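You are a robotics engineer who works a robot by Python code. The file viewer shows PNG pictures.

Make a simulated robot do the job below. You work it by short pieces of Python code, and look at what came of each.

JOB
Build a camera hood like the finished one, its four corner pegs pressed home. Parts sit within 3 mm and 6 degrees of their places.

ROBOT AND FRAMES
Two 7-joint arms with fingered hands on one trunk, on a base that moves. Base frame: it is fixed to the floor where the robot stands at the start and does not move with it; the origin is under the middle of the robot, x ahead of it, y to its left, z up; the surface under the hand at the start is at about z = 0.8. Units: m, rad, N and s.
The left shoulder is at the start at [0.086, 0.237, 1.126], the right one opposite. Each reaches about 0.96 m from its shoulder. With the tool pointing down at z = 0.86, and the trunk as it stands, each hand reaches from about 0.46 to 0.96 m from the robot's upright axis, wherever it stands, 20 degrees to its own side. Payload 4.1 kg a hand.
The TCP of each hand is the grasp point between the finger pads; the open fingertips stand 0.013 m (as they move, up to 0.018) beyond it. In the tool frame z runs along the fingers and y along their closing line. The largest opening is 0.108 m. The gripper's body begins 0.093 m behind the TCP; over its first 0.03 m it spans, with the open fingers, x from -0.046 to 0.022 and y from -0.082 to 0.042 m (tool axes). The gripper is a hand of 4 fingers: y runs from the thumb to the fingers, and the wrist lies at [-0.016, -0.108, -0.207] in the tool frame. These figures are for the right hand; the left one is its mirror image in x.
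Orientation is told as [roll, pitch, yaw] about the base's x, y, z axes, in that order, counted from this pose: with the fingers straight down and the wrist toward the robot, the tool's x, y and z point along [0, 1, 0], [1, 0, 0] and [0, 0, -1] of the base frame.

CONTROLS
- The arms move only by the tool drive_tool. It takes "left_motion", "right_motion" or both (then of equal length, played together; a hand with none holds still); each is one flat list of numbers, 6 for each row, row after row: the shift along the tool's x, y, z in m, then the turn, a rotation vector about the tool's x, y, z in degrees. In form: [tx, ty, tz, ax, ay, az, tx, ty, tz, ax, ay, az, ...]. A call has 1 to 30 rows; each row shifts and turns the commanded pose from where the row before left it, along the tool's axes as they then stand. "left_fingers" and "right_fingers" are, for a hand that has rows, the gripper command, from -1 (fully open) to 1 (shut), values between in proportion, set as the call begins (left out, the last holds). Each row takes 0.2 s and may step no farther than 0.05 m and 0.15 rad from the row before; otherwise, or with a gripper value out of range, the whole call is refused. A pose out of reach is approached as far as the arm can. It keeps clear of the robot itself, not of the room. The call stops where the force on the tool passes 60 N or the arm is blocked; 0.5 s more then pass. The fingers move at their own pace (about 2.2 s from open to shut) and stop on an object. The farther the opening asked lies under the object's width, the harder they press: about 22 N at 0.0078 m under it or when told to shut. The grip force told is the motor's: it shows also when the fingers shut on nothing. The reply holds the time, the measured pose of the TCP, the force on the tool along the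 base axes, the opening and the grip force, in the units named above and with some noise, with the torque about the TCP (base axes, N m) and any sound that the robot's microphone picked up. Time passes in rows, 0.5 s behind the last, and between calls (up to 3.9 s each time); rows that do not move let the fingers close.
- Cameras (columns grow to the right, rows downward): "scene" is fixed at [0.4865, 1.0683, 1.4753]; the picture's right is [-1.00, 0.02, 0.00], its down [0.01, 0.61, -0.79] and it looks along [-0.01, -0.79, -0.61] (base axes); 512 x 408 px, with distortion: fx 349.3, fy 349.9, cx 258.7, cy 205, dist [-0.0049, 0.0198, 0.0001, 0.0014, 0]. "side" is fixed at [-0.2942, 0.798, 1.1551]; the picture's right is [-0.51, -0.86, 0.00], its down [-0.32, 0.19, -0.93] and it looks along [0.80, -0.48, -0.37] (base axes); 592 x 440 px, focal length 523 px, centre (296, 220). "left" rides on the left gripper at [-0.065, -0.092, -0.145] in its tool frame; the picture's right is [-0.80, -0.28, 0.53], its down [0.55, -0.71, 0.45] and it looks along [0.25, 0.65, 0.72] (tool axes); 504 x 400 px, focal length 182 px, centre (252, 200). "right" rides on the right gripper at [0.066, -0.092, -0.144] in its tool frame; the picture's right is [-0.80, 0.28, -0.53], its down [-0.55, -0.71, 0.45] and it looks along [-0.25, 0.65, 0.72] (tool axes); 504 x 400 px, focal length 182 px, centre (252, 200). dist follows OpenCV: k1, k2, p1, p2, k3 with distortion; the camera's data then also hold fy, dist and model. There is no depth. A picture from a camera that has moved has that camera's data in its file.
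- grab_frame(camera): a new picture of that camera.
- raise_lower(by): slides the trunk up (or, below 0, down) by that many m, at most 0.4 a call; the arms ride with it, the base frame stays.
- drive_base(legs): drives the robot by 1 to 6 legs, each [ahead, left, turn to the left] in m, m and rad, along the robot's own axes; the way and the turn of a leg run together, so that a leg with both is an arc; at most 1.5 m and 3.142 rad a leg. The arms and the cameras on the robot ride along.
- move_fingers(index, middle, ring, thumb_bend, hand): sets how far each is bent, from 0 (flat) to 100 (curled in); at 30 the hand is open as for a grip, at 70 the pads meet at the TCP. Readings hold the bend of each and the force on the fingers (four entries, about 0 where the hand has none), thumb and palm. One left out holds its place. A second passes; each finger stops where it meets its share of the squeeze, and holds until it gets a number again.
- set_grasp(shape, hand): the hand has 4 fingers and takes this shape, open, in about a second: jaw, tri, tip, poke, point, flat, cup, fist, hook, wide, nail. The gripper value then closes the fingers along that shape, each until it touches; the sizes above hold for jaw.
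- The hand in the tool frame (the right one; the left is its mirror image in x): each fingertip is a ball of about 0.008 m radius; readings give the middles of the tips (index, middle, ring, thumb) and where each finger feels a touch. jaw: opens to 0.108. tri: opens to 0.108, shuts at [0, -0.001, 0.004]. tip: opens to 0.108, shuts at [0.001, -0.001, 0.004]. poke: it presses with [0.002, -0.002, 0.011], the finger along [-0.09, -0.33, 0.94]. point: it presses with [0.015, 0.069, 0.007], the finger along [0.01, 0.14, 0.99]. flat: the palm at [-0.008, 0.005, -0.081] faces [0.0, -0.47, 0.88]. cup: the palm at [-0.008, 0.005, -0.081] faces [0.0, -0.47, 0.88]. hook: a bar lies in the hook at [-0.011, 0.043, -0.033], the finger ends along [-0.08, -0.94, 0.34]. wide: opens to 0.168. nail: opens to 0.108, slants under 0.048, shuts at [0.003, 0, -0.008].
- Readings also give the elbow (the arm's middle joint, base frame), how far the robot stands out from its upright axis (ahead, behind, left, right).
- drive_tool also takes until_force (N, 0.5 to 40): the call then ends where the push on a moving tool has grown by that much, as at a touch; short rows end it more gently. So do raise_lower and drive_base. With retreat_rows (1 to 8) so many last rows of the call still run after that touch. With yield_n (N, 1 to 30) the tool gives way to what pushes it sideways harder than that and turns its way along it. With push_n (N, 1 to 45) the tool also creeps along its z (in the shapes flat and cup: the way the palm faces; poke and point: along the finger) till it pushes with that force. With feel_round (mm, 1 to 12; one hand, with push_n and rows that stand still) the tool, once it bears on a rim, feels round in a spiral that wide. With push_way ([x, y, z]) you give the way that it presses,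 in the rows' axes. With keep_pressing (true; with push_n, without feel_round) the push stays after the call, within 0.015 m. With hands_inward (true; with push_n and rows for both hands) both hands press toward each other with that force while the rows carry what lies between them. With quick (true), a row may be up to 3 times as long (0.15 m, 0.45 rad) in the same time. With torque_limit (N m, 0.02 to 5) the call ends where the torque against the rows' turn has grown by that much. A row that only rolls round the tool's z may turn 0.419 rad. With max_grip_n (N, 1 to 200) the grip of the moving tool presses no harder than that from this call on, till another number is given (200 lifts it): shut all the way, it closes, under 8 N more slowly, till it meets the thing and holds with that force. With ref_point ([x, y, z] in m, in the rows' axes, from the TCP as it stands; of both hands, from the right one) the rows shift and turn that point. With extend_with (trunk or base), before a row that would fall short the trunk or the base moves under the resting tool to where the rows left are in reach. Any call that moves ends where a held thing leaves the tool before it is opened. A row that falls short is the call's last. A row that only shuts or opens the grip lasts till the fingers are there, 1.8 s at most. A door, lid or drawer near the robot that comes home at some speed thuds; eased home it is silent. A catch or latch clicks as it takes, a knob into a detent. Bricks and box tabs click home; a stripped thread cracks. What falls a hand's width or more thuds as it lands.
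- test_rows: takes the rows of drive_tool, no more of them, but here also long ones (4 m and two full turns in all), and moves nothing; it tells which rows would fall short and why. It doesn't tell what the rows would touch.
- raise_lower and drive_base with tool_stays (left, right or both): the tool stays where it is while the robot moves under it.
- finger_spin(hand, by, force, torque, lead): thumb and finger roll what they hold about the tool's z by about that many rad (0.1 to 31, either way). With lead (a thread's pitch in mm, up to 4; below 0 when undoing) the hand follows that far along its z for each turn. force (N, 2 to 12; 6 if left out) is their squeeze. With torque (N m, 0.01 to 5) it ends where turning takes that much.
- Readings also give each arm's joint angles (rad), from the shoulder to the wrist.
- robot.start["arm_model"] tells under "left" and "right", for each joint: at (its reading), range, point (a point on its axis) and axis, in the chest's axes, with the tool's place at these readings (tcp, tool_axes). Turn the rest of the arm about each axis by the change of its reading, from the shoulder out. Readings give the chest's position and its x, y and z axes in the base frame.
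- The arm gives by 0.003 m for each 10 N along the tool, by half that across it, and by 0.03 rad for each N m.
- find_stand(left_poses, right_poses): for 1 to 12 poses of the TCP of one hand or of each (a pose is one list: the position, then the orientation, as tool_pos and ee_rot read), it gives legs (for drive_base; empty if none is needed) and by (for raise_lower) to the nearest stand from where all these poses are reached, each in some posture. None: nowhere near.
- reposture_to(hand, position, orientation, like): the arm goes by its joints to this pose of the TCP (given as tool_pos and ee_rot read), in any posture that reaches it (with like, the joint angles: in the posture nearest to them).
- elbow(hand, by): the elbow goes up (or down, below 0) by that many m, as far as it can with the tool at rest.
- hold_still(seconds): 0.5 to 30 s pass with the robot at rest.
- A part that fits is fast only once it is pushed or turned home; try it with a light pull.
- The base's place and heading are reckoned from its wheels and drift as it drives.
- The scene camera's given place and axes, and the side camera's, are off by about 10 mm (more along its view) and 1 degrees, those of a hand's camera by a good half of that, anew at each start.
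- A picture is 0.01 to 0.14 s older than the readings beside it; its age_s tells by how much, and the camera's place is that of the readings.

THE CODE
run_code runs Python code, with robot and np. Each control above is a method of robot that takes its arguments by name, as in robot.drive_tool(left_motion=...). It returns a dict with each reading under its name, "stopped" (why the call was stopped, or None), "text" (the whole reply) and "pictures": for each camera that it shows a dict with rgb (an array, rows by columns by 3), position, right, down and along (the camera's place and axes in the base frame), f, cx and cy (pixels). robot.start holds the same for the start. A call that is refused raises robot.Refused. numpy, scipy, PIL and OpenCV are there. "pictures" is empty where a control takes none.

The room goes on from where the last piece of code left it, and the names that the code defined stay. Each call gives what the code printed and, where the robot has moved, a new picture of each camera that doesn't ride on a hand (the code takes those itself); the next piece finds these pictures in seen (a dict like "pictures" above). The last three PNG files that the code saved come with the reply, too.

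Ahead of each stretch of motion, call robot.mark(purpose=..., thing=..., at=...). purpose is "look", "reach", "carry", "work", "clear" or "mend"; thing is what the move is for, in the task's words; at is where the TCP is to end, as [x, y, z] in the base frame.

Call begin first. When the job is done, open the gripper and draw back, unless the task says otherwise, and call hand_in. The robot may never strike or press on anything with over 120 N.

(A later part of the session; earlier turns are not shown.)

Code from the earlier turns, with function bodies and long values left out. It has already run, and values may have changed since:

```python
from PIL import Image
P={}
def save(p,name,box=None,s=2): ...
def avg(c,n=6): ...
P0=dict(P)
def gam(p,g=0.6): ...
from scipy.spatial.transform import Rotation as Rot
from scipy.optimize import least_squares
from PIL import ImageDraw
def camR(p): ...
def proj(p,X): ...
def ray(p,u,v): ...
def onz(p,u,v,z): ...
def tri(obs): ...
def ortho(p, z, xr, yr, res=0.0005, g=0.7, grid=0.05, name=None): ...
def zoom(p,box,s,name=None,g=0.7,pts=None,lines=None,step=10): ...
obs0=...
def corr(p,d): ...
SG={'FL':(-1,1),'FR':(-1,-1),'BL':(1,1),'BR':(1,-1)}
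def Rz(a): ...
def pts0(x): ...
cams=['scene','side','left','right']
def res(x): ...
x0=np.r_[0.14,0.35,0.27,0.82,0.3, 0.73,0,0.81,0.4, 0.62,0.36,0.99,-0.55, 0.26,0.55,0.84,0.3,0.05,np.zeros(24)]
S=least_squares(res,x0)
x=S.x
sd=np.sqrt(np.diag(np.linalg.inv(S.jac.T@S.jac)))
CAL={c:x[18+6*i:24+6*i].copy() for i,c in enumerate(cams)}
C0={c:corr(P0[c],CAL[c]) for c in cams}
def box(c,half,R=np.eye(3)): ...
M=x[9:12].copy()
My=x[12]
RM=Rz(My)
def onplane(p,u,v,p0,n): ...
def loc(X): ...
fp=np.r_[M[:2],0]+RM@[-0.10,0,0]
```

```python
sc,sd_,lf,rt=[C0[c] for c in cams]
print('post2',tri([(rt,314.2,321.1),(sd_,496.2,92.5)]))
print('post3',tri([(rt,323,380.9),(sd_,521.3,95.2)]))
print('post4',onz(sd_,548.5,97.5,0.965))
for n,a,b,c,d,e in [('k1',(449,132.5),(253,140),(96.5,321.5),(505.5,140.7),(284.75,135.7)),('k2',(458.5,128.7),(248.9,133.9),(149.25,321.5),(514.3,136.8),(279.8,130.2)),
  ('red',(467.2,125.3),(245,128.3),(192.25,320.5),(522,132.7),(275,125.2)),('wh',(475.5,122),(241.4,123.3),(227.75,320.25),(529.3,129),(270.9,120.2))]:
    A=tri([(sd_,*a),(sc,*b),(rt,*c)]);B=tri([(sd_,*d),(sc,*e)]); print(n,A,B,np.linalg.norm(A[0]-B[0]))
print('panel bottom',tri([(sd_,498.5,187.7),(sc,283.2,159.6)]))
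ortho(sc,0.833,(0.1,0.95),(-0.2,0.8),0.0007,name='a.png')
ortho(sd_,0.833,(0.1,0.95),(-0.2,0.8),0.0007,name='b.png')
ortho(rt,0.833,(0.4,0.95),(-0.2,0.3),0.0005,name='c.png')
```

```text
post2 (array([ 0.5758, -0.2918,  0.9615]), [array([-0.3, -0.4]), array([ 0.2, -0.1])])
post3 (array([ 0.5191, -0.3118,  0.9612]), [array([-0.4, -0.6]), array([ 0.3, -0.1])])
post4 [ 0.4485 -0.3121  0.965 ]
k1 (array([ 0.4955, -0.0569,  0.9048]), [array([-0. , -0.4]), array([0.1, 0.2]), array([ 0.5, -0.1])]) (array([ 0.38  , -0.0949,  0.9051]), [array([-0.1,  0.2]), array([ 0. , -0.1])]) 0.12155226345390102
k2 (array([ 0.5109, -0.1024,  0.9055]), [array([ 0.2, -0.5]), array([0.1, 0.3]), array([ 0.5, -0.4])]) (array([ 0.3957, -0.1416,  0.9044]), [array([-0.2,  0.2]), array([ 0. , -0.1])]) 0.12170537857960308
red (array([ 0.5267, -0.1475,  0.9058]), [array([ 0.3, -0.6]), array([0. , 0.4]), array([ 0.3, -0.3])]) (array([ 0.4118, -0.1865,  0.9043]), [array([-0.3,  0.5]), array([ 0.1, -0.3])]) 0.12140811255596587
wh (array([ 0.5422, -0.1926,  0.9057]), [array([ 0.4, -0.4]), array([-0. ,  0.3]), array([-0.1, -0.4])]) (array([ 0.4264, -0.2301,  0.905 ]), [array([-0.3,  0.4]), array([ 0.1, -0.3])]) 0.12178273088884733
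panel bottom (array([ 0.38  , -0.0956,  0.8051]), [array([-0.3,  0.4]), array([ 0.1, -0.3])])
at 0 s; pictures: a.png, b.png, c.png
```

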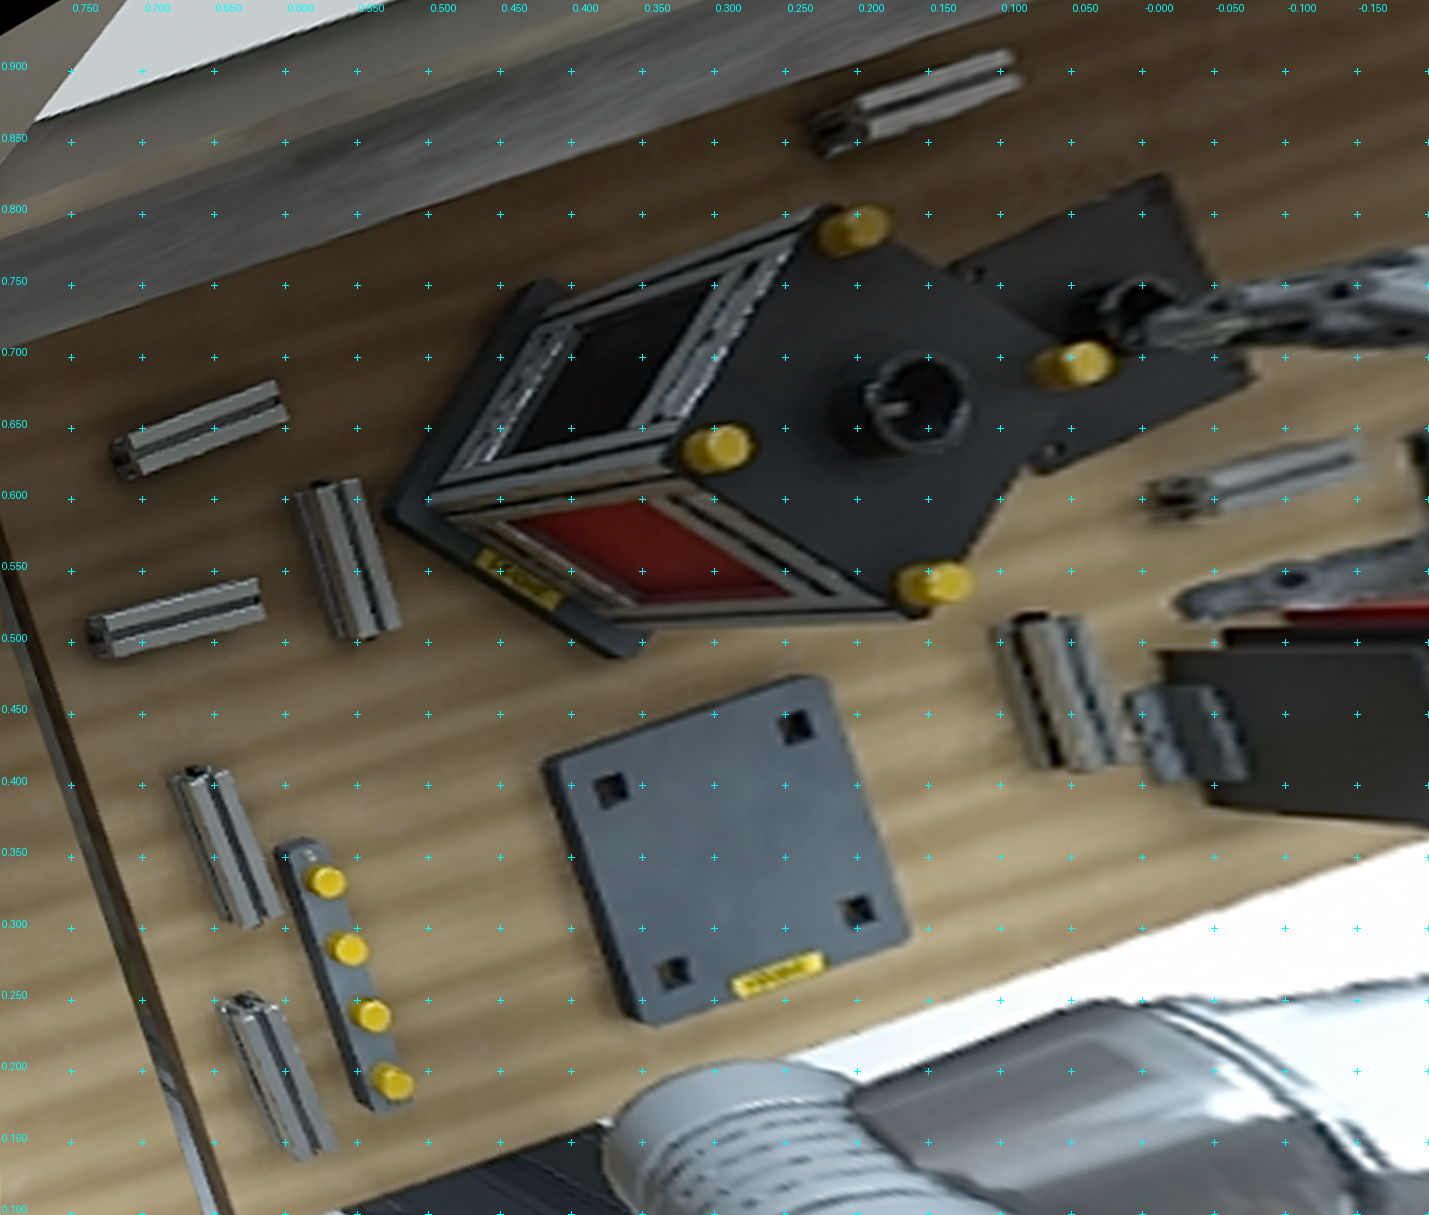

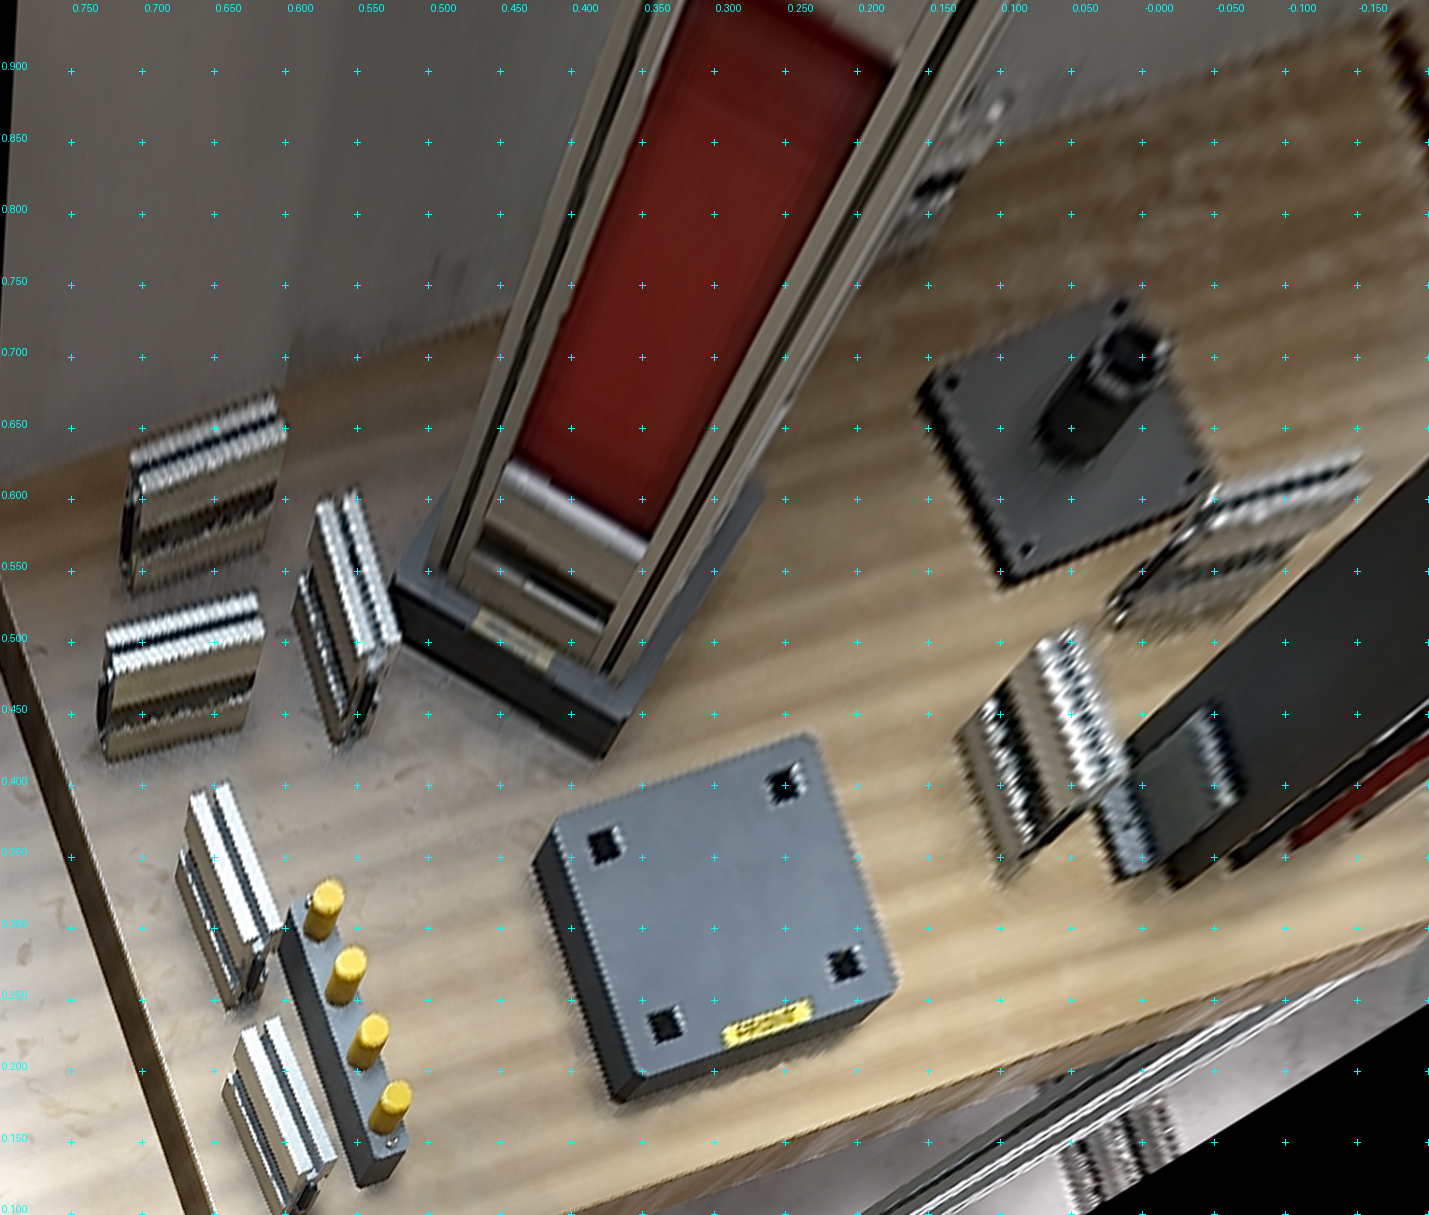

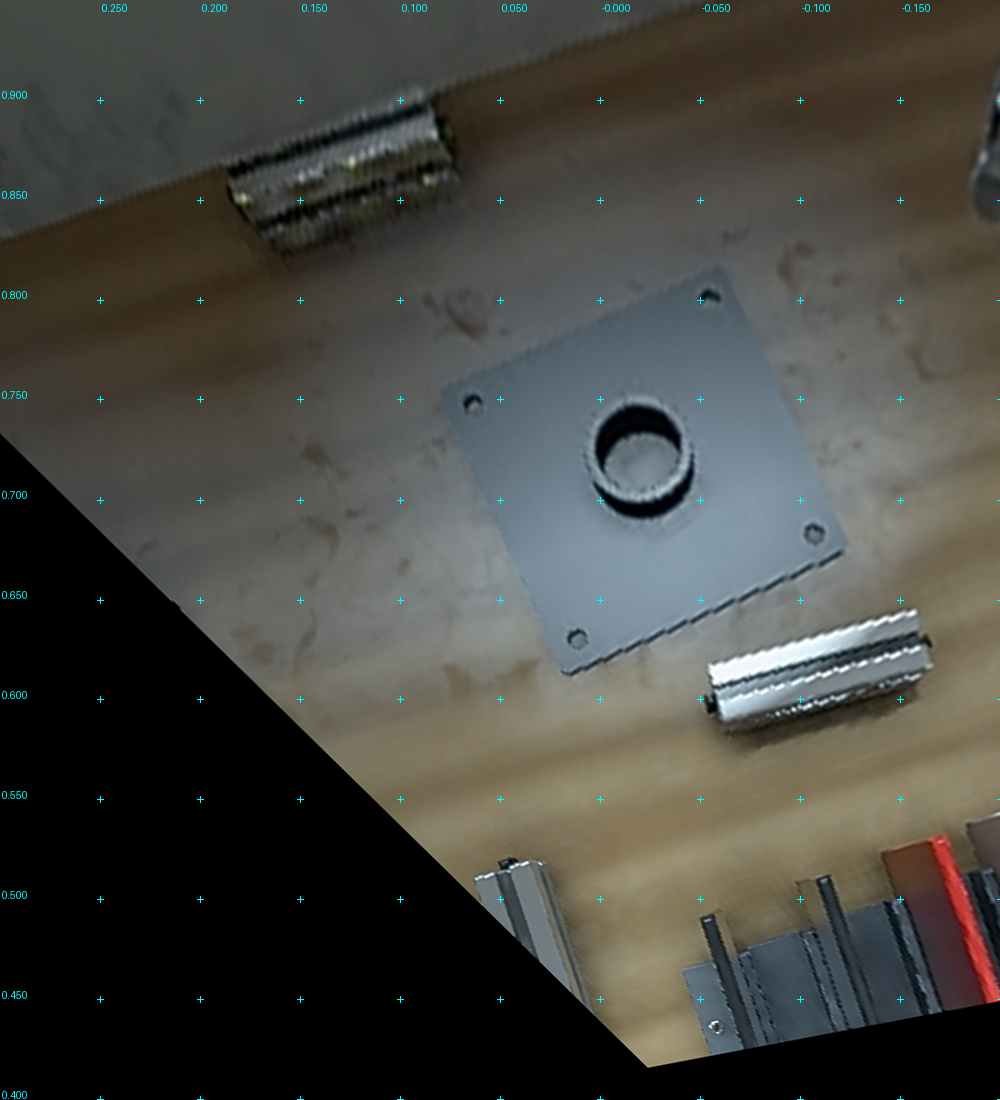

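```python
R0=np.array([[0,1,0],[1,0,0],[0,0,-1.]]).T
def Rtool(rpy): return Rot.from_euler('xyz',rpy).as_matrix()@R0
def rpy_of(R): return Rot.from_matrix(R@R0.T).as_euler('xyz')
TH=np.radians(18.5)
def uv(u,v,z=0): return Rz(TH)@np.array([u,v,0])+[0,0,z]
def touv(p): return Rz(-TH)@np.array(p)
d=np.radians
def pose(u,v,z,yaw): return list(map(float,uv(u,v,z)))+[0,0,float(TH+d(yaw))]
Rp=dict(post1=pose(.333,-.459,.95,90),post4=pose(.513,-.459,1.0,90),pFL=pose(.346,.209,.95,90),pFR=pose(.346,.069,.95,90),pBL=pose(.486,.209,1.0,90),
 pan=pose(.39,-.355,.89,90),panup=pose(.39,-.355,1.05,90),front=pose(.346,.139,.83,0),frontup=pose(.346,.139,1.07,0),back=pose(.486,.139,.83,0),right=pose(.416,.069,.83,90),left=pose(.416,.209,1.07,90),
 R8=pose(.884,-.149,.82,0),R7=pose(.551,-.298,.82,0),R6=pose(.45,-.114,.82,90),lid=pose(.69,-.249,.82,5))
Lp=dict(R1=pose(.825,.417,.82,0),R2=pose(.704,.473,.82,-6),R3=pose(.704,.346,.82,-90),R4=pose(.54,.489,.82,-90),R5=pose(.376,.504,.82,-90),peg1=pose(.343,.431,.825,-90),
 front=pose(.346,.139,.83,0),frontup=pose(.346,.139,1.0,0),back=pose(.486,.139,.83,0),left=pose(.416,.209,.83,-90),right=pose(.416,.069,1.0,-90))
for n,p in Rp.items():
    r=robot.find_stand(right_poses=[p]); print('R',n,r.get('legs'),r.get('by'))
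for n,p in Lp.items():
    r=robot.find_stand(left_poses=[p]); print('L',n,r.get('legs'),r.get('by'))
print(r['text'])
r=robot.find_stand(right_poses=[Rp[k] for k in ['post1','post4','pFL','pFR','pan','frontup','front','right','left','R8','R7','lid']],left_poses=list(Lp.values())); print(r['text'])
```

```text
R post1 [] 0.0
R post4 [[0.075, 0.0, 0.0]] 0.0
R pFL [] 0.0
R pFR [] 0.0
R pBL [[0.0, 0.075, 0.0]] 0.0
R pan [] 0.0
R panup [] 0.0
R front [] 0.0
R frontup [] 0.0
R back [] 0.0
R right [] 0.0
R left [] 0.0
R R8 [[0.15, 0.15, 0.0]] 0.0
R R7 [] 0.0
R R6 [] 0.0
R lid [] 0.0
L R1 [[0.075, 0.0, 0.0]] 0.0
L R2 [] 0.0
L R3 [[0.075, 0.0, 0.0]] 0.0
L R4 [] 0.0
L R5 [] 0.0
L peg1 [] 0.0
L front [] 0.2
L frontup [] -0.2
L back [] 0.0
L left [] 0.0
L right [] 0.0
legs: []
by: 0.0
legs: [[0.0, 0.15, 0.0], [0.0, 0.0, 0.262]]
by: -0.2
at 0 s; pictures: scene, side
```

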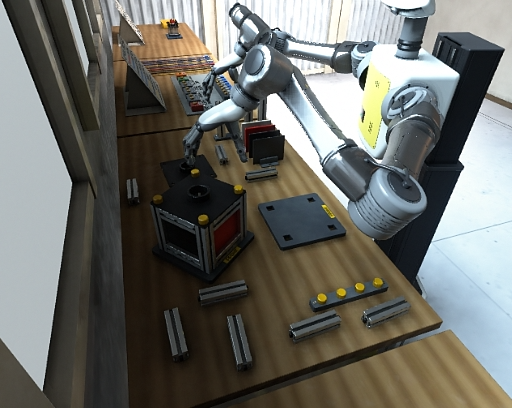

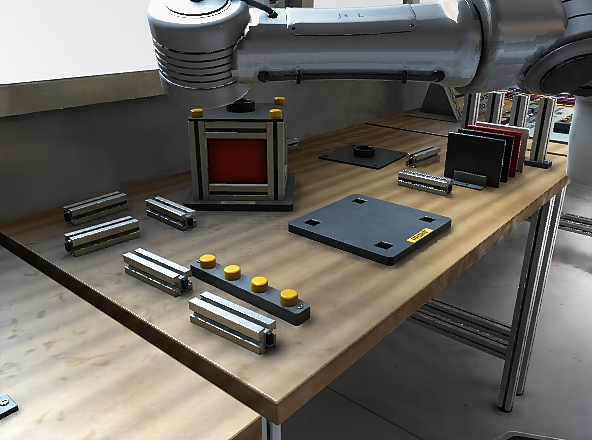

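```python
AM=robot.start['arm_model']
def fk(h,q):
    m=AM[h]; R=np.eye(3); t=np.zeros(3); pts=[]; axs=[]
    for i in range(7):
        a=np.array(m['axis'][i]);a=a/np.linalg.norm(a); p=np.array(m['point'][i])
        pts.append(R@p+t); axs.append(R@a)
        th=q[i]-m['at'][i]; K=np.array([[0,-a[2],a[1]],[a[2],0,-a[0]],[-a[1],a[0],0]])
        Ri=np.eye(3)+np.sin(th)*K+(1-np.cos(th))*K@K
        t=R@(p-Ri@p)+t; R=R@Ri
    return R@np.array(m['tcp'])+t, R@np.array(m['tool_axes']).T, np.array(pts), np.array(axs)
def ik(h,p,R,q0,it=80,w=0.15):
    rg=np.array(AM[h]['range']); mid=rg.mean(1); hw=(rg[:,1]-rg[:,0])/2; q=np.array(q0,float)
    for k in range(it):
        t,Rq,pts,axs=fk(h,q); e=np.r_[p-t,0.3*Rot.from_matrix(R@Rq.T).as_rotvec()]
        J=np.vstack([np.cross(axs,t-pts).T,0.3*axs.T])
        Ji=J.T@np.linalg.inv(J@J.T+1e-4*np.eye(6))
        g=-((q-mid)/hw)**7/hw*w*(k<it-15)
        dq=Ji@e+(np.eye(7)-Ji@J)@g; n=np.abs(dq).max()
        if n>0.3: dq*=0.3/n
        q=np.clip(q+dq,rg[:,0],rg[:,1])
    return q,np.linalg.norm(e),np.min(np.minimum(q-rg[:,0],rg[:,1]-q)),pts
def check(stand,dz,Rp,Lp,verbose=True):
    u,v,hd=stand; b=uv(u,v); Rb=Rz(TH+d(hd)); out=[]
    for h,PP in(('right',Rp),('left',Lp)):
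        for n,ps in PP.items():
            p=Rb.T@(np.array(ps[:3])-b)-[0.0044,0,1.118+dz]; R=Rb.T@Rtool(ps[3:])
            q,e,m,pts=ik(h,p,R,AM[h]['at'])
            out.append((h[0]+':'+n,e,m))
            if verbose: print(h[0],n.ljust(8),'err %.3f marg %.2f'%(e,m),np.round(q,2),'elb',np.round(pts[3]+[0,0,1.118+dz],2),'wr',np.round(pts[5],2))
    return out
o=check((0,0,-18.5),0,Rp,Lp)
for st in [(0,0.14,0),(-0.06,0.14,0),(-0.12,0.14,0),(-0.06,0.05,0),(-0.06,0.0,0)]:
  for dz in(-0.1,0,0.15):
    o=check(st,dz,Rp,Lp,False); print(st,dz,[(n,round(e,3),round(m,2)) for n,e,m in o if e>0.002 or m<0.12])
```

```text
oat64(0.0), np.float64(0.07)), ('l:peg1', np.float64(0.0), np.float64(0.11)), ('l:front', np.float64(0.069), np.float64(0.0)), ('l:frontup', np.float64(0.018), np.float64(0.0))]
(-0.06, 0.14, 0) 0 [('r:post1', np.float64(0.632), np.float64(0.0)), ('r:post4', np.float64(0.687), np.float64(0.0)), ('r:pFL', np.float64(0.047), np.float64(0.0)), ('r:pFR', np.float64(0.122), np.float64(0.0)), ('r:pBL', np.float64(0.173), np.float64(0.0)), ('r:pan', np.float64(0.501), np.float64(0.0)), ('r:panup', np.float64(0.473), np.float64(0.0)), ('r:right', np.float64(0.221), np.float64(0.0)), ('r:left', np.float64(0.099), np.float64(0.0)), ('r:R8', np.float64(0.216), np.float64(0.0)), ('r:R6', np.float64(0.369), np.float64(0.0)), ('r:lid', np.float64(0.0), np.float64(0.08)), ('l:front', np.float64(0.019), np.float64(0.0)), ('l:frontup', np.float64(0.067), np.float64(0.0))]
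(-0.06, 0.14, 0) 0.15 [('r:post1', np.float64(0.658), np.float64(0.0)), ('r:post4', np.float64(0.714), np.float64(0.0)), ('r:pFL', np.float64(0.011), np.float64(0.0)), ('r:pFR', np.float64(0.167), np.float64(0.0)), ('r:pBL', np.float64(0.21), np.float64(0.0)), ('r:pan', np.float64(0.59), np.float64(0.0)), ('r:panup', np.float64(0.496), np.float64(0.0)), ('r:right', np.float64(0.291), np.float64(0.0)), ('r:left', np.float64(0.123), np.float64(0.0)), ('r:R8', np.float64(0.272), np.float64(0.0)), ('r:R6', np.float64(0.455), np.float64(0.0)), ('r:lid', np.float64(0.005), np.float64(0.0)), ('l:R1', np.float64(0.01), np.float64(0.25)), ('l:R3', np.float64(0.013), np.float64(0.11)), ('l:frontup', np.float64(0.033), np.float64(0.0))]
(-0.12, 0.14, 0) -0.1 [('r:post1', np.float64(0.717), np.float64(0.0)), ('r:post4', np.float64(0.644), np.float64(0.0)), ('r:pFL', np.float64(0.092), np.float64(0.0)), ('r:pFR', np.float64(0.133), np.float64(0.0)), ('r:pBL', np.float64(0.221), np.float64(0.0)), ('r:pan', np.float64(0.508), np.float64(0.0)), ('r:panup', np.float64(0.636), np.float64(0.0)), ('r:right', np.float64(0.23), np.float64(0.0)), ('r:left', np.float64(0.149), np.float64(0.0)), ('r:R8', np.float64(0.364), np.float64(0.0)), ('r:R6', np.float64(0.358), np.float64(0.0)), ('r:lid', np.float64(0.029), np.float64(0.0)), ('l:R1', np.float64(0.029), np.float64(0.43)), ('l:R3', np.float64(0.026), np.float64(0.39)), ('l:front', np.float64(0.0), np.float64(0.01)), ('l:frontup', np.float64(0.0), np.float64(0.09))]
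(-0.12, 0.14, 0) 0 [('r:post1', np.float64(0.651), np.float64(0.0)), ('r:post4', np.float64(0.666), np.float64(0.0)), ('r:pFL', np.float64(0.108), np.float64(0.0)), ('r:pFR', np.float64(0.169), np.float64(0.0)), ('r:pBL', np.float64(0.232), np.float64(0.0)), ('r:pan', np.float64(0.536), np.float64(0.0)), ('r:panup', np.float64(0.512), np.float64(0.0)), ('r:right', np.float64(0.268), np.float64(0.0)), ('r:left', np.float64(0.154), np.float64(0.0)), ('r:R8', np.float64(0.376), np.float64(0.0)), ('r:R6', np.float64(0.404), np.float64(0.0)), ('r:lid', np.float64(0.038), np.float64(0.0)), ('l:R1', np.float64(0.042), np.float64(0.49)), ('l:R3', np.float64(0.032), np.float64(0.51)), ('l:front', np.float64(0.0), np.float64(0.1)), ('l:frontup', np.float64(0.0), np.float64(0.01))]
(-0.12, 0.14, 0) 0.15 [('r:post1', np.float64(0.735), np.float64(0.0)), ('r:post4', np.float64(0.697), np.float64(0.0)), ('r:pFL', np.float64(0.136), np.float64(0.0)), ('r:pFR', np.float64(0.225), np.float64(0.0)), ('r:pBL', np.float64(0.271), np.float64(0.0)), ('r:pan', np.float64(0.634), np.float64(0.0)), ('r:panup', np.float64(0.531), np.float64(0.0)), ('r:right', np.float64(0.344), np.float64(0.0)), ('r:left', np.float64(0.181), np.float64(0.0)), ('r:R8', np.float64(0.409), np.float64(0.0)), ('r:R6', np.float64(0.495), np.float64(0.0)), ('r:lid', np.float64(0.126), np.float64(0.0)), ('l:R1', np.float64(0.102), np.float64(0.51)), ('l:R3', np.float64(0.066), np.float64(0.56)), ('l:frontup', np.float64(0.0), np.float64(0.08))]
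(-0.06, 0.05, 0) -0.1 [('r:post1', np.float64(0.468), np.float64(0.0)), ('r:post4', np.float64(0.645), np.float64(0.0)), ('r:pFL', np.float64(0.024), np.float64(0.0)), ('r:pFR', np.float64(0.049), np.float64(0.0)), ('r:pBL', np.float64(0.157), np.float64(0.0)), ('r:pan', np.float64(0.375), np.float64(0.0)), ('r:panup', np.float64(0.332), np.float64(0.0)), ('r:right', np.float64(0.14), np.float64(0.0)), ('r:left', np.float64(0.091), np.float64(0.0)), ('r:R8', np.float64(0.132), np.float64(0.0)), ('r:R6', np.float64(0.264), np.float64(0.0)), ('l:front', np.float64(0.154), np.float64(0.0)), ('l:frontup', np.float64(0.086), np.float64(0.0)), ('l:back', np.float64(0.0), np.float64(0.11))]
(-0.06, 0.05, 0) 0 [('r:post1', np.float64(0.489), np.float64(0.0)), ('r:post4', np.float64(0.592), np.float64(0.0)), ('r:pFL', np.float64(0.023), np.float64(0.0)), ('r:pFR', np.float64(0.07), np.float64(0.0)), ('r:pBL', np.float64(0.163), np.float64(0.0)), ('r:pan', np.float64(0.417), np.float64(0.0)), ('r:panup', np.float64(0.355), np.float64(0.0)), ('r:right', np.float64(0.166), np.float64(0.0)), ('r:left', np.float64(0.09), np.float64(0.0)), ('r:R8', np.float64(0.171), np.float64(0.0)), ('r:R6', np.float64(0.31), np.float64(0.0)), ('l:front', np.float64(0.065), np.float64(0.0)), ('l:frontup', np.float64(0.15), np.float64(0.0))]
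(-0.06, 0.05, 0) 0.15 [('r:post1', np.float64(0.547), np.float64(0.0)), ('r:post4', np.float64(0.71), np.float64(0.0)), ('r:pFL', np.float64(0.001), np.float64(0.0)), ('r:pFR', np.float64(0.057), np.float64(0.0)), ('r:pBL', np.float64(0.193), np.float64(0.0)), ('r:pan', np.float64(0.505), np.float64(0.0)), ('r:panup', np.float64(0.411), np.float64(0.0)), ('r:right', np.float64(0.225), np.float64(0.0)), ('r:left', np.float64(0.102), np.float64(0.0)), ('r:R8', np.float64(0.256), np.float64(0.0)), ('r:R6', np.float64(0.391), np.float64(0.0)), ('l:R1', np.float64(0.036), np.float64(0.48)), ('l:R3', np.float64(0.028), np.float64(0.17)), ('l:frontup', np.float64(0.087), np.float64(0.0))]
(-0.06, 0.0, 0) -0.1 [('r:post1', np.float64(0.389), np.float64(0.0)), ('r:post4', np.float64(0.53), np.float64(0.0)), ('r:pFL', np.float64(0.024), np.float64(0.0)), ('r:pFR', np.float64(0.036), np.float64(0.0)), ('r:pBL', np.float64(0.162), np.float64(0.0)), ('r:pan', np.float64(0.327), np.float64(0.0)), ('r:panup', np.float64(0.273), np.float64(0.0)), ('r:right', np.float64(0.121), np.float64(0.0)), ('r:left', np.float64(0.097), np.float64(0.0)), ('r:R8', np.float64(0.113), np.float64(0.0)), ('r:R6', np.float64(0.236), np.float64(0.0)), ('l:front', np.float64(0.17), np.float64(0.0)), ('l:frontup', np.float64(0.105), np.float64(0.0)), ('l:back', np.float64(0.0), np.float64(0.07))]
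(-0.06, 0.0, 0) 0 [('r:post1', np.float64(0.428), np.float64(0.0)), ('r:post4', np.float64(0.505), np.float64(0.0)), ('r:pFL', np.float64(0.02), np.float64(0.0)), ('r:pFR', np.float64(0.047), np.float64(0.0)), ('r:pBL', np.float64(0.165), np.float64(0.0)), ('r:pan', np.float64(0.376), np.float64(0.0)), ('r:panup', np.float64(0.302), np.float64(0.0)), ('r:right', np.float64(0.142), np.float64(0.0)), ('r:left', np.float64(0.091), np.float64(0.0)), ('r:R8', np.float64(0.138), np.float64(0.0)), ('r:R6', np.float64(0.278), np.float64(0.0)), ('l:R3', np.float64(0.003), np.float64(0.38)), ('l:front', np.float64(0.063), np.float64(0.0)), ('l:frontup', np.float64(0.172), np.float64(0.0))]
(-0.06, 0.0, 0) 0.15 [('r:post1', np.float64(0.5), np.float64(0.0)), ('r:post4', np.float64(0.571), np.float64(0.0)), ('r:pFL', np.float64(0.007), np.float64(0.0)), ('r:pFR', np.float64(0.011), np.float64(0.0)), ('r:pBL', np.float64(0.194), np.float64(0.0)), ('r:pan', np.float64(0.464), np.float64(0.0)), ('r:panup', np.float64(0.37), np.float64(0.0)), ('r:right', np.float64(0.197), np.float64(0.0)), ('r:left', np.float64(0.099), np.float64(0.0)), ('r:R8', np.float64(0.27), np.float64(0.0)), ('r:R6', np.float64(0.356), np.float64(0.0)), ('l:R1', np.float64(0.039), np.float64(0.56)), ('l:R3', np.float64(0.041), np.float64(0.19)), ('l:frontup', np.float64(0.093), np.float64(0.0))]
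at 0 s; pictures: none, as the robot has not moved
```

```python
import time
for h in('left','right'):
    for k in('axis','point','at','range','tcp','tool_axes'): AM[h][k]=np.array(AM[h][k],float)
SEED={'A':[[1.0,1.1,-0.5,2.0,1.1,-1.6,1.0],[1.3,0.8,-0.6,1.5,1.0,-1.2,-0.3]],'B':[[1.27,0.93,-0.7,1.9,-2.07,1.73,-2.1],[1.0,0.8,-0.6,1.5,-2.0,1.7,-1.0]]}
def best(h,ps,stand,dz,br):
    u,v,hd=stand; b=uv(u,v); Rb=Rz(TH+d(hd))
    p=Rb.T@(np.array(ps[:3])-b)-[0.0044,0,1.118+dz]; R=Rb.T@Rtool(ps[3:]); o=[]
    for s in SEED[br]:
        q,e,m,pts=ik(h,p,R,s,it=50)
        if (q[5]<0)!=(br=='A'): continue
        o.append((m if e<0.002 else -e,q,pts))
    return max(o,key=lambda a:a[0]) if o else (-9,None,None)
LOC=dict(post1=(.333,-.459,.95),post4=(.513,-.459,.98),panK=(.39,-.21,.89),panW=(.39,-.355,.89),pFL=(.346,.209,.95),pBR=(.486,.069,.95),front=(.346,.139,.83),frontup=(.346,.139,1.07),back=(.486,.139,.83),backup=(.486,.139,1.07),
 right=(.416,.069,.83),rightup=(.416,.069,1.07),left=(.416,.209,.83),leftup=(.416,.209,1.07),R8=(.884,-.149,.82),R7=(.551,-.298,.82),R6=(.45,-.114,.82),lid=(.69,-.249,.82),R1=(.825,.417,.82),R3=(.704,.346,.82),R5=(.376,.504,.82),peg=(.343,.431,.825))
def table(stand,dz,combos):
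    print(stand,dz,combos)
    for n,l in LOC.items():
        print(n.ljust(8),' '.join('%6.2f'%best(h,pose(*l,y),stand,dz,br)[0] for h,br,y in combos))
t0=time.time()
table((0,0,-18.5),0,[('right','B',-90),('right','B',0),('right','A',-90),('right','A',0),('right','A',90),('left','A',-90),('left','A',0),('left','A',90)])
print(time.time()-t0)
```

```text
(0, 0, -18.5) 0 [('right', 'B', -90), ('right', 'B', 0), ('right', 'A', -90), ('right', 'A', 0), ('right', 'A', 90), ('left', 'A', -90), ('left', 'A', 0), ('left', 'A', 90)]
post1      0.16   0.30  -0.04  -0.03   0.44   0.43   0.21  -0.14
post4      0.22   0.25   0.20   0.39   0.34   0.50   0.29  -0.10
panK       0.33   0.12  -0.07  -0.06   0.18   0.16   0.20  -0.01
panW       0.27   0.22  -0.01  -0.04   0.36   0.58   0.28  -0.01
pFL       -0.01   0.23  -0.00   0.25   0.38  -0.12  -0.53  -0.03
pBR        0.18   0.48   0.04   0.37   0.64   0.01  -0.14  -0.00
front      0.01   0.24  -0.04   0.25   0.41  -0.19  -0.14  -0.10
frontup    0.15   0.41   0.00   0.34   0.40  -0.09  -0.22  -0.07
back      -0.05   0.33  -0.02   0.33   0.47   0.07  -0.07  -0.05
backup     0.01   0.45   0.11   0.42   0.52   0.15  -0.11  -0.00
right      0.19   0.44   0.00   0.24   0.47  -0.08  -0.08  -0.13
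rightup    0.18   0.42   0.08   0.31   0.48  -0.04  -0.16   0.00
left      -0.14   0.14  -0.12   0.15   0.34  -0.03  -0.18  -0.03
leftup    -0.01   0.36   0.04   0.40   0.42   0.05  -0.16  -0.05
R8        -0.36  -0.19  -0.14  -0.06  -0.16  -0.05   0.71  -0.10
R7         0.26   0.62   0.19   0.44   0.60   0.81   0.24  -0.02
R6         0.31   0.39  -0.08   0.17   0.41   0.15   0.08  -0.00
lid        0.28   0.55   0.07   0.76   0.54   0.85   0.42  -0.03
R1        -0.53  -0.41  -0.52  -0.40  -0.34  -0.04   1.03   0.22
R3        -0.41  -0.27  -0.42  -0.28  -0.18   0.58   0.54   0.12
R5        -0.57  -0.41  -0.47  -0.39  -0.33   0.34   0.05  -0.02
peg       -0.47  -0.28  -0.45  -0.25  -0.13   0.23  -0.10  -0.09
18.22736692428589
at 0 s; pictures: none, as the robot has not moved
```

```python
LOC.update(pegFL=(.346,.209,.98),pegFR=(.346,.069,.98),pegBR=(.486,.069,.98),rightm=(.416,.069,1.0),leftm=(.416,.209,1.0),backm=(.486,.139,1.0))
need=[('right','post1',90),('right','post4',90),('right','panK',90),('right','front',0),('right','frontup',0),('right','left',90),('right','leftup',90),('right','R6',90),('right','R8',0),('left','R8',0),
 ('left','R1',0),('left','R3',-90),('left','R5',-90),('left','right',-90),('left','rightm',-90),('left','left',-90),('left','leftm',-90),('left','back',0),('left','backm',0),('left','pegFL',-90),('left','pegFR',-90),('left','front',0)]
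print(' '*24,' '.join((h[0]+n)[:7].rjust(7) for h,n,y in need))
for st in [(0,0.14,0),(-0.05,0.1,0),(-0.05,0.14,-10),(0,0.14,-15),(-0.05,0.14,10),(0,0.1,10),(-0.1,0.1,0)]:
  for dz in (-0.06,0.08):
    print(str((st,dz)).ljust(24),' '.join('%7.2f'%best(h,pose(*LOC[n],y),st,dz,'A')[0] for h,n,y in need))
```

```text
rpost1  rpost4   rpanK  rfront rfrontu   rleft rleftup     rR6     rR8     lR8     lR1     lR3     lR5  lright lrightm   lleft  lleftm   lback  lbackm  lpegFL  lpegFR  lfront
((0, 0.14, 0), -0.06)       0.17    0.11    0.20   -0.12   -0.04    0.17    0.30    0.19    0.91   -0.14    0.79    0.56    0.19    0.17    0.21    0.02    0.08    0.10    0.10   -0.06    0.01   -0.12
((0, 0.14, 0), 0.08)        0.38    0.28    0.21    0.02   -0.13    0.32    0.17    0.31    0.64   -0.17    1.02    0.70    0.28    0.32    0.16    0.16    0.01    0.21    0.08   -0.09   -0.01    0.02
((-0.05, 0.1, 0), -0.06)    0.28    0.14    0.25   -0.02    0.07    0.39    0.51    0.31   -0.01   -0.14    0.91    0.49    0.40    0.26    0.31    0.16    0.23    0.17    0.18    0.00    0.08   -0.10
((-0.05, 0.1, 0), 0.08)     0.49    0.30    0.28    0.01   -0.03    0.52    0.38    0.43   -0.05   -0.20    0.71    0.60    0.49    0.39    0.25    0.29    0.15    0.34    0.16   -0.03    0.05    0.03
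((-0.05, 0.14, -10), -0.06)    0.22    0.05    0.41   -0.00    0.10    0.46    0.59    0.47   -0.07   -0.12    0.82    0.55    0.26    0.17    0.22    0.04    0.11    0.10    0.10   -0.05    0.01   -0.13
((-0.05, 0.14, -10), 0.08)    0.38    0.20    0.44    0.10   -0.02    0.60    0.46    0.59   -0.12   -0.15    1.06    0.68    0.36    0.32    0.16    0.18    0.04    0.25    0.08   -0.08   -0.01    0.00
((0, 0.14, -15), -0.06)     0.22    0.10    0.31   -0.03    0.04    0.38    0.50    0.37   -0.04   -0.07    0.77    0.61    0.11   -0.01    0.02   -0.08   -0.03   -0.05   -0.04   -0.13   -0.08   -0.22
((0, 0.14, -15), 0.08)      0.38    0.24    0.35    0.03   -0.05    0.51    0.38    0.49   -0.07   -0.09    0.99    0.77    0.23    0.14   -0.02    0.00   -0.08    0.11   -0.06   -0.19   -0.10    0.10
((-0.05, 0.14, 10), -0.06)    0.11    0.08    0.27   -0.13   -0.05    0.17    0.31    0.26    0.79   -0.23    0.55    0.47    0.39    0.46    0.51    0.31    0.37    0.32    0.37    0.13    0.27   -0.00
((-0.05, 0.14, 10), 0.08)    0.30    0.26    0.29    0.00   -0.14    0.32    0.17    0.36    0.39   -0.27   -0.03   -0.02    0.50    0.59    0.45    0.44    0.30    0.39    0.33    0.08    0.25    0.10
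((0, 0.1, 10), -0.06)       0.11    0.23    0.06   -0.13   -0.04    0.11    0.24    0.06    0.82   -0.16    0.89    0.51    0.34    0.25    0.29    0.13    0.20    0.16    0.17   -0.01    0.07   -0.10
((0, 0.1, 10), 0.08)        0.28    0.39    0.09    0.08   -0.13    0.26    0.10    0.18    1.01   -0.21    0.81    0.63    0.44    0.39    0.24    0.26    0.12    0.31    0.15   -0.04    0.04    0.02
((-0.1, 0.1, 0), -0.06)     0.31    0.08    0.39    0.07    0.17    0.54    0.58    0.48   -0.08   -0.22   -0.01   -0.01    0.53    0.42    0.47    0.32    0.39    0.32    0.32    0.14    0.23   -0.04
((-0.1, 0.1, 0), 0.08)      0.47    0.24    0.43    0.12    0.04    0.67    0.54    0.60   -0.13   -0.23   -0.04   -0.03    0.63    0.55    0.41    0.44    0.32    0.43    0.31    0.09    0.19    0.15
at 0 s; pictures: none, as the robot has not moved
```

```python
s=robot.start
def tp(r,h): return np.array(r[h+'_tool_pos']),Rtool(r[h+'_ee_rot'])
pts=[]
for h,c in(('left',[-0.065,-0.092,-0.145]),('right',[0.066,-0.092,-0.144])):
    p,R=tp(s,h); pts+=[p,p+R@c,p+R@[0.016*(1 if h=='left' else -1),-0.108,-0.207]]+[p+R@t for t in s[h+'_fingertips']]
zoom(sc,(170,0,320,180),7,'a.png',pts=pts)
L=[[uv(u,v,0.80) for v in(-0.5,0,0.55)] for u in(0.93,0.95,0.25)]
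zoom(sd_,(0,0,592,440),2,'b.png',lines=L,step=50)
zoom(rt,(0,0,504,400),3,'c.png',lines=L,step=50)
```

```text
at 0 s; pictures: a.png, b.png, c.png
```

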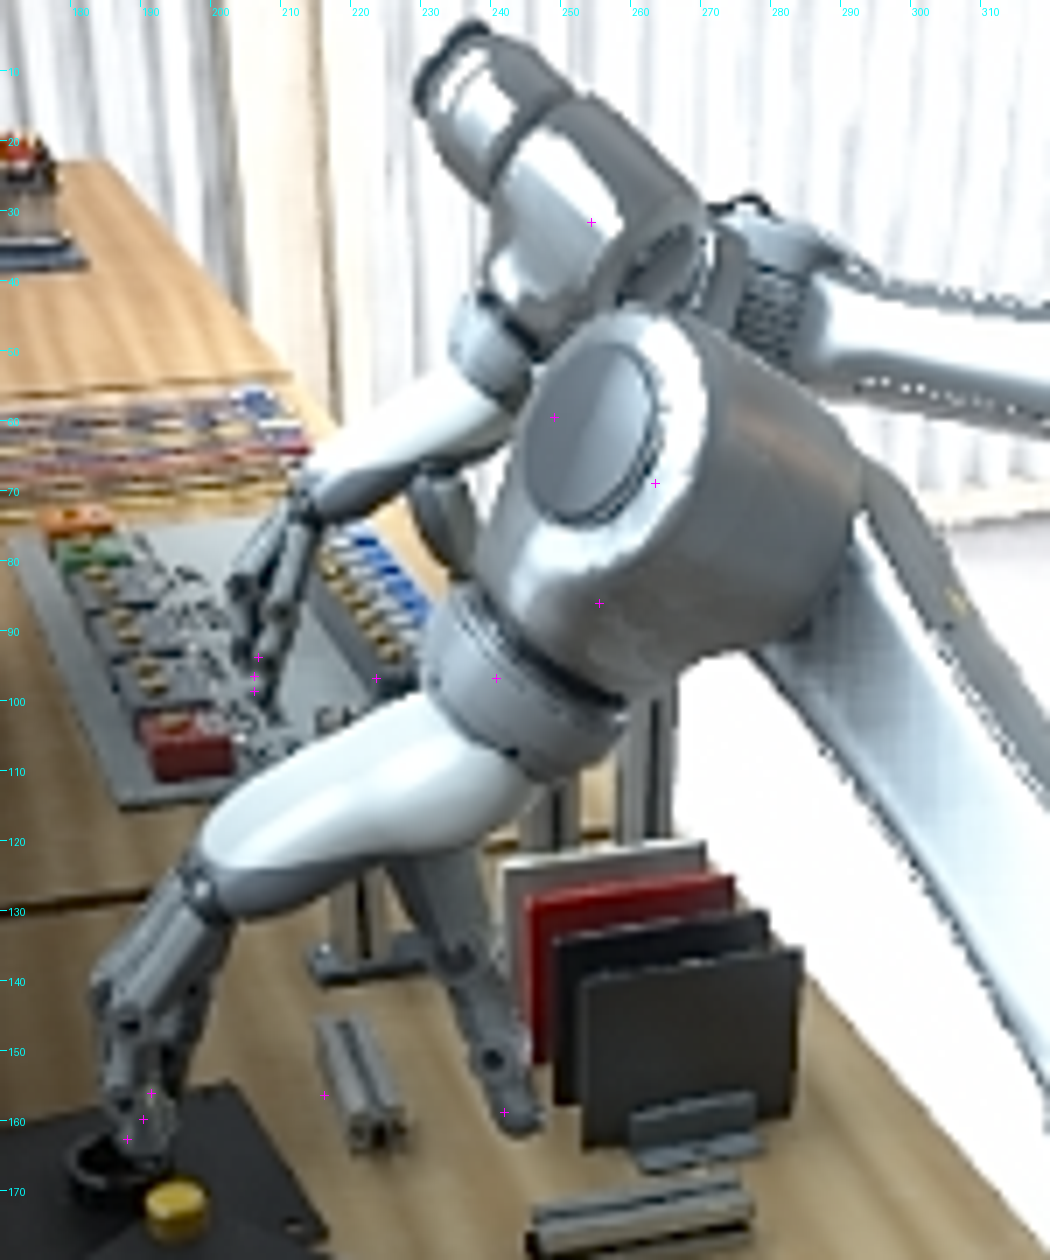

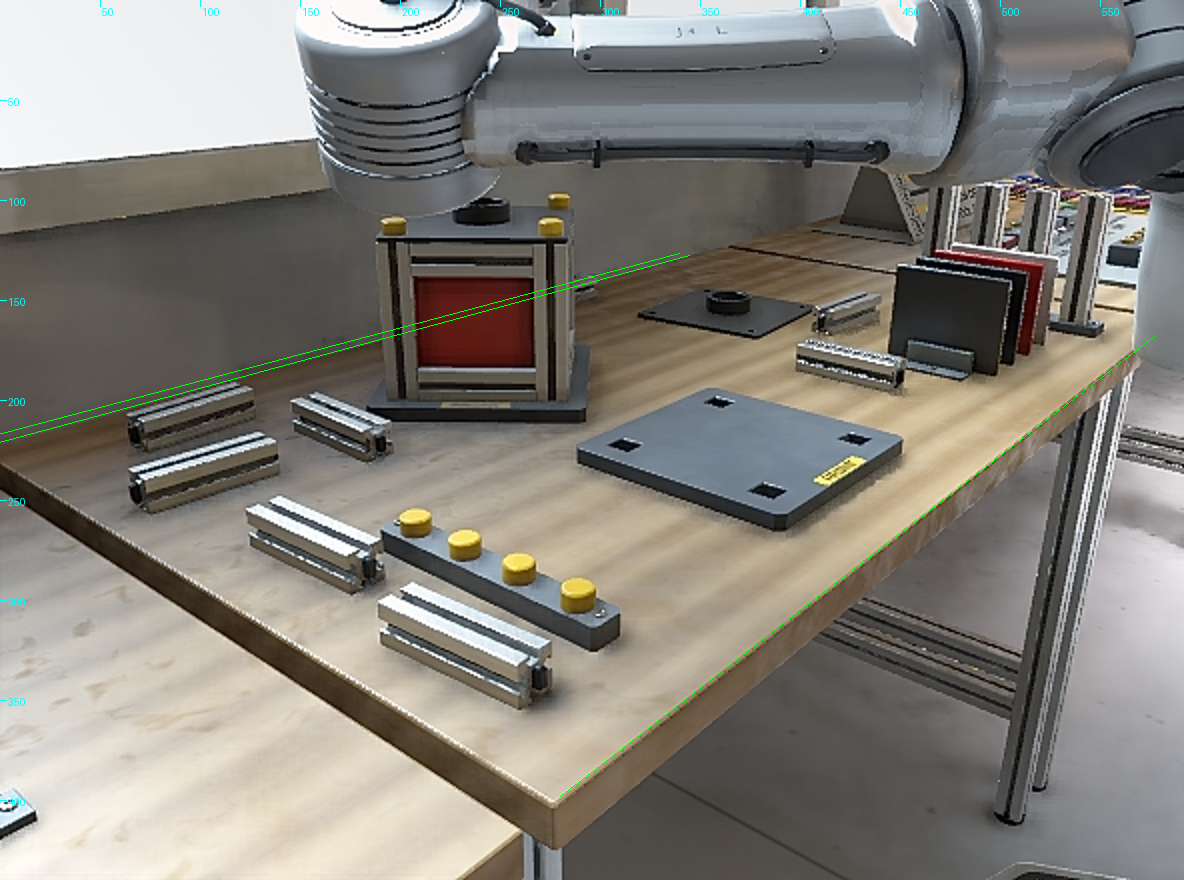

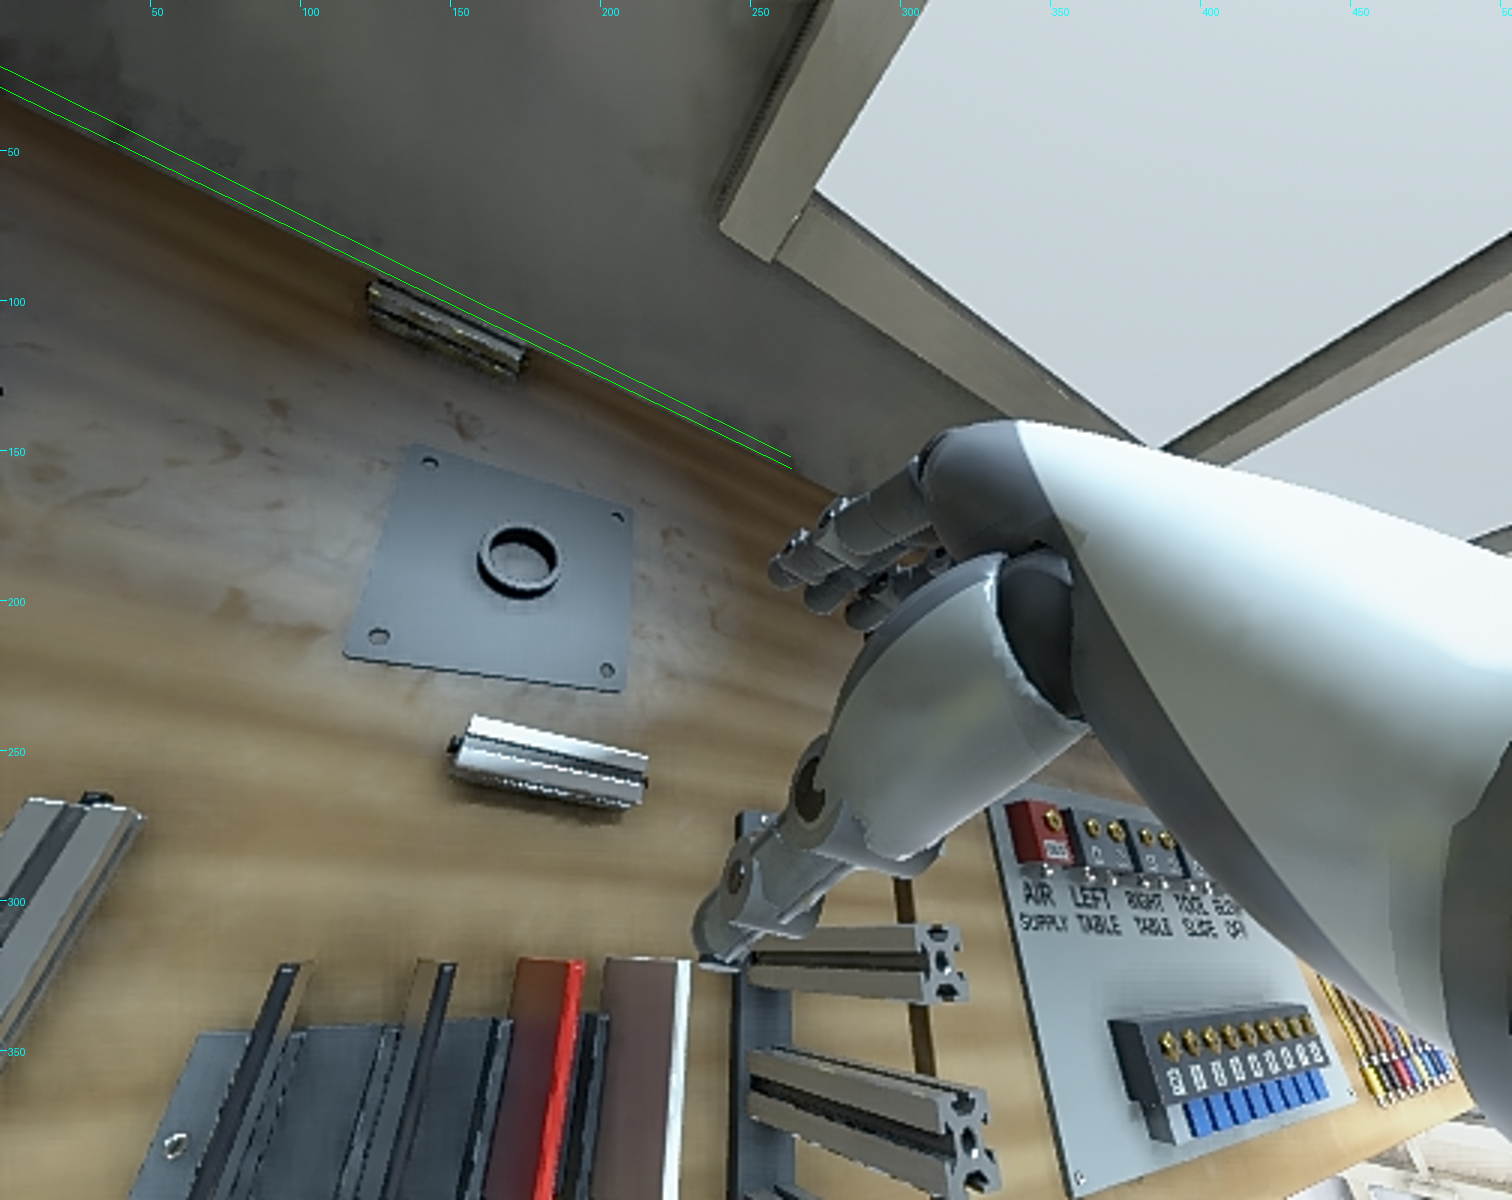

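```python
rs=[robot.grab_frame(camera='right') for i in range(6)]
print(rs[0].keys())
for r in rs: print(r.get('right_tool_pos'),r.get('right_ee_rot'),r['pictures']['right']['position'],r['pictures']['right']['along'],r.get('t'))
print(np.abs(rs[0]['pictures']['right']['rgb'].astype(float)-rs[1]['pictures']['right']['rgb']).mean())
ps=pose(.453,-.459,1.03,90)
for dz in(0,0.1,0.15):
    m,q,pts=best('right',ps,(0,0,-18.5),dz,'A'); print(dz,m,q,pts[3]+[0,0,1.118+dz])
# wall: corner of the window frame, seen by both hand cameras and the scene camera
zoom(sc,(60,0,160,200),6,'a.png',g=0.55)
zoom(lf,(170,0,380,200),5,'b.png',g=0.55)
```

```text
dict_keys(['stopped', 'text', 'taken', 'pictures'])
None None [ 0.5091 -0.0697  1.1774] [ 0.6485 -0.2487 -0.7195] None
None None [ 0.5091 -0.0697  1.1774] [ 0.6485 -0.2487 -0.7195] None
None None [ 0.5091 -0.0697  1.1774] [ 0.6485 -0.2487 -0.7195] None
None None [ 0.5091 -0.0697  1.1774] [ 0.6485 -0.2487 -0.7195] None
None None [ 0.5091 -0.0697  1.1774] [ 0.6485 -0.2487 -0.7195] None
None None [ 0.5091 -0.0697  1.1774] [ 0.6485 -0.2487 -0.7195] None
7.456410383597883
0 0.3172273187098018 [ 1.1255  1.183  -0.6143  1.6887  2.1821 -1.6899 -1.0006] [ 0.3282 -0.5339  1.1315]
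0.1 0.41220405023882556 [ 0.9401  1.1331 -0.6139  1.7398  2.0468 -1.5949 -1.0808] [ 0.3173 -0.5375  1.1751]
0.15 0.45637912279159254 [ 0.8649  1.0987 -0.6304  1.7368  1.9777 -1.5508 -1.1292] [ 0.3123 -0.5355  1.1984]
at 0 s; pictures: a.png, b.png
```

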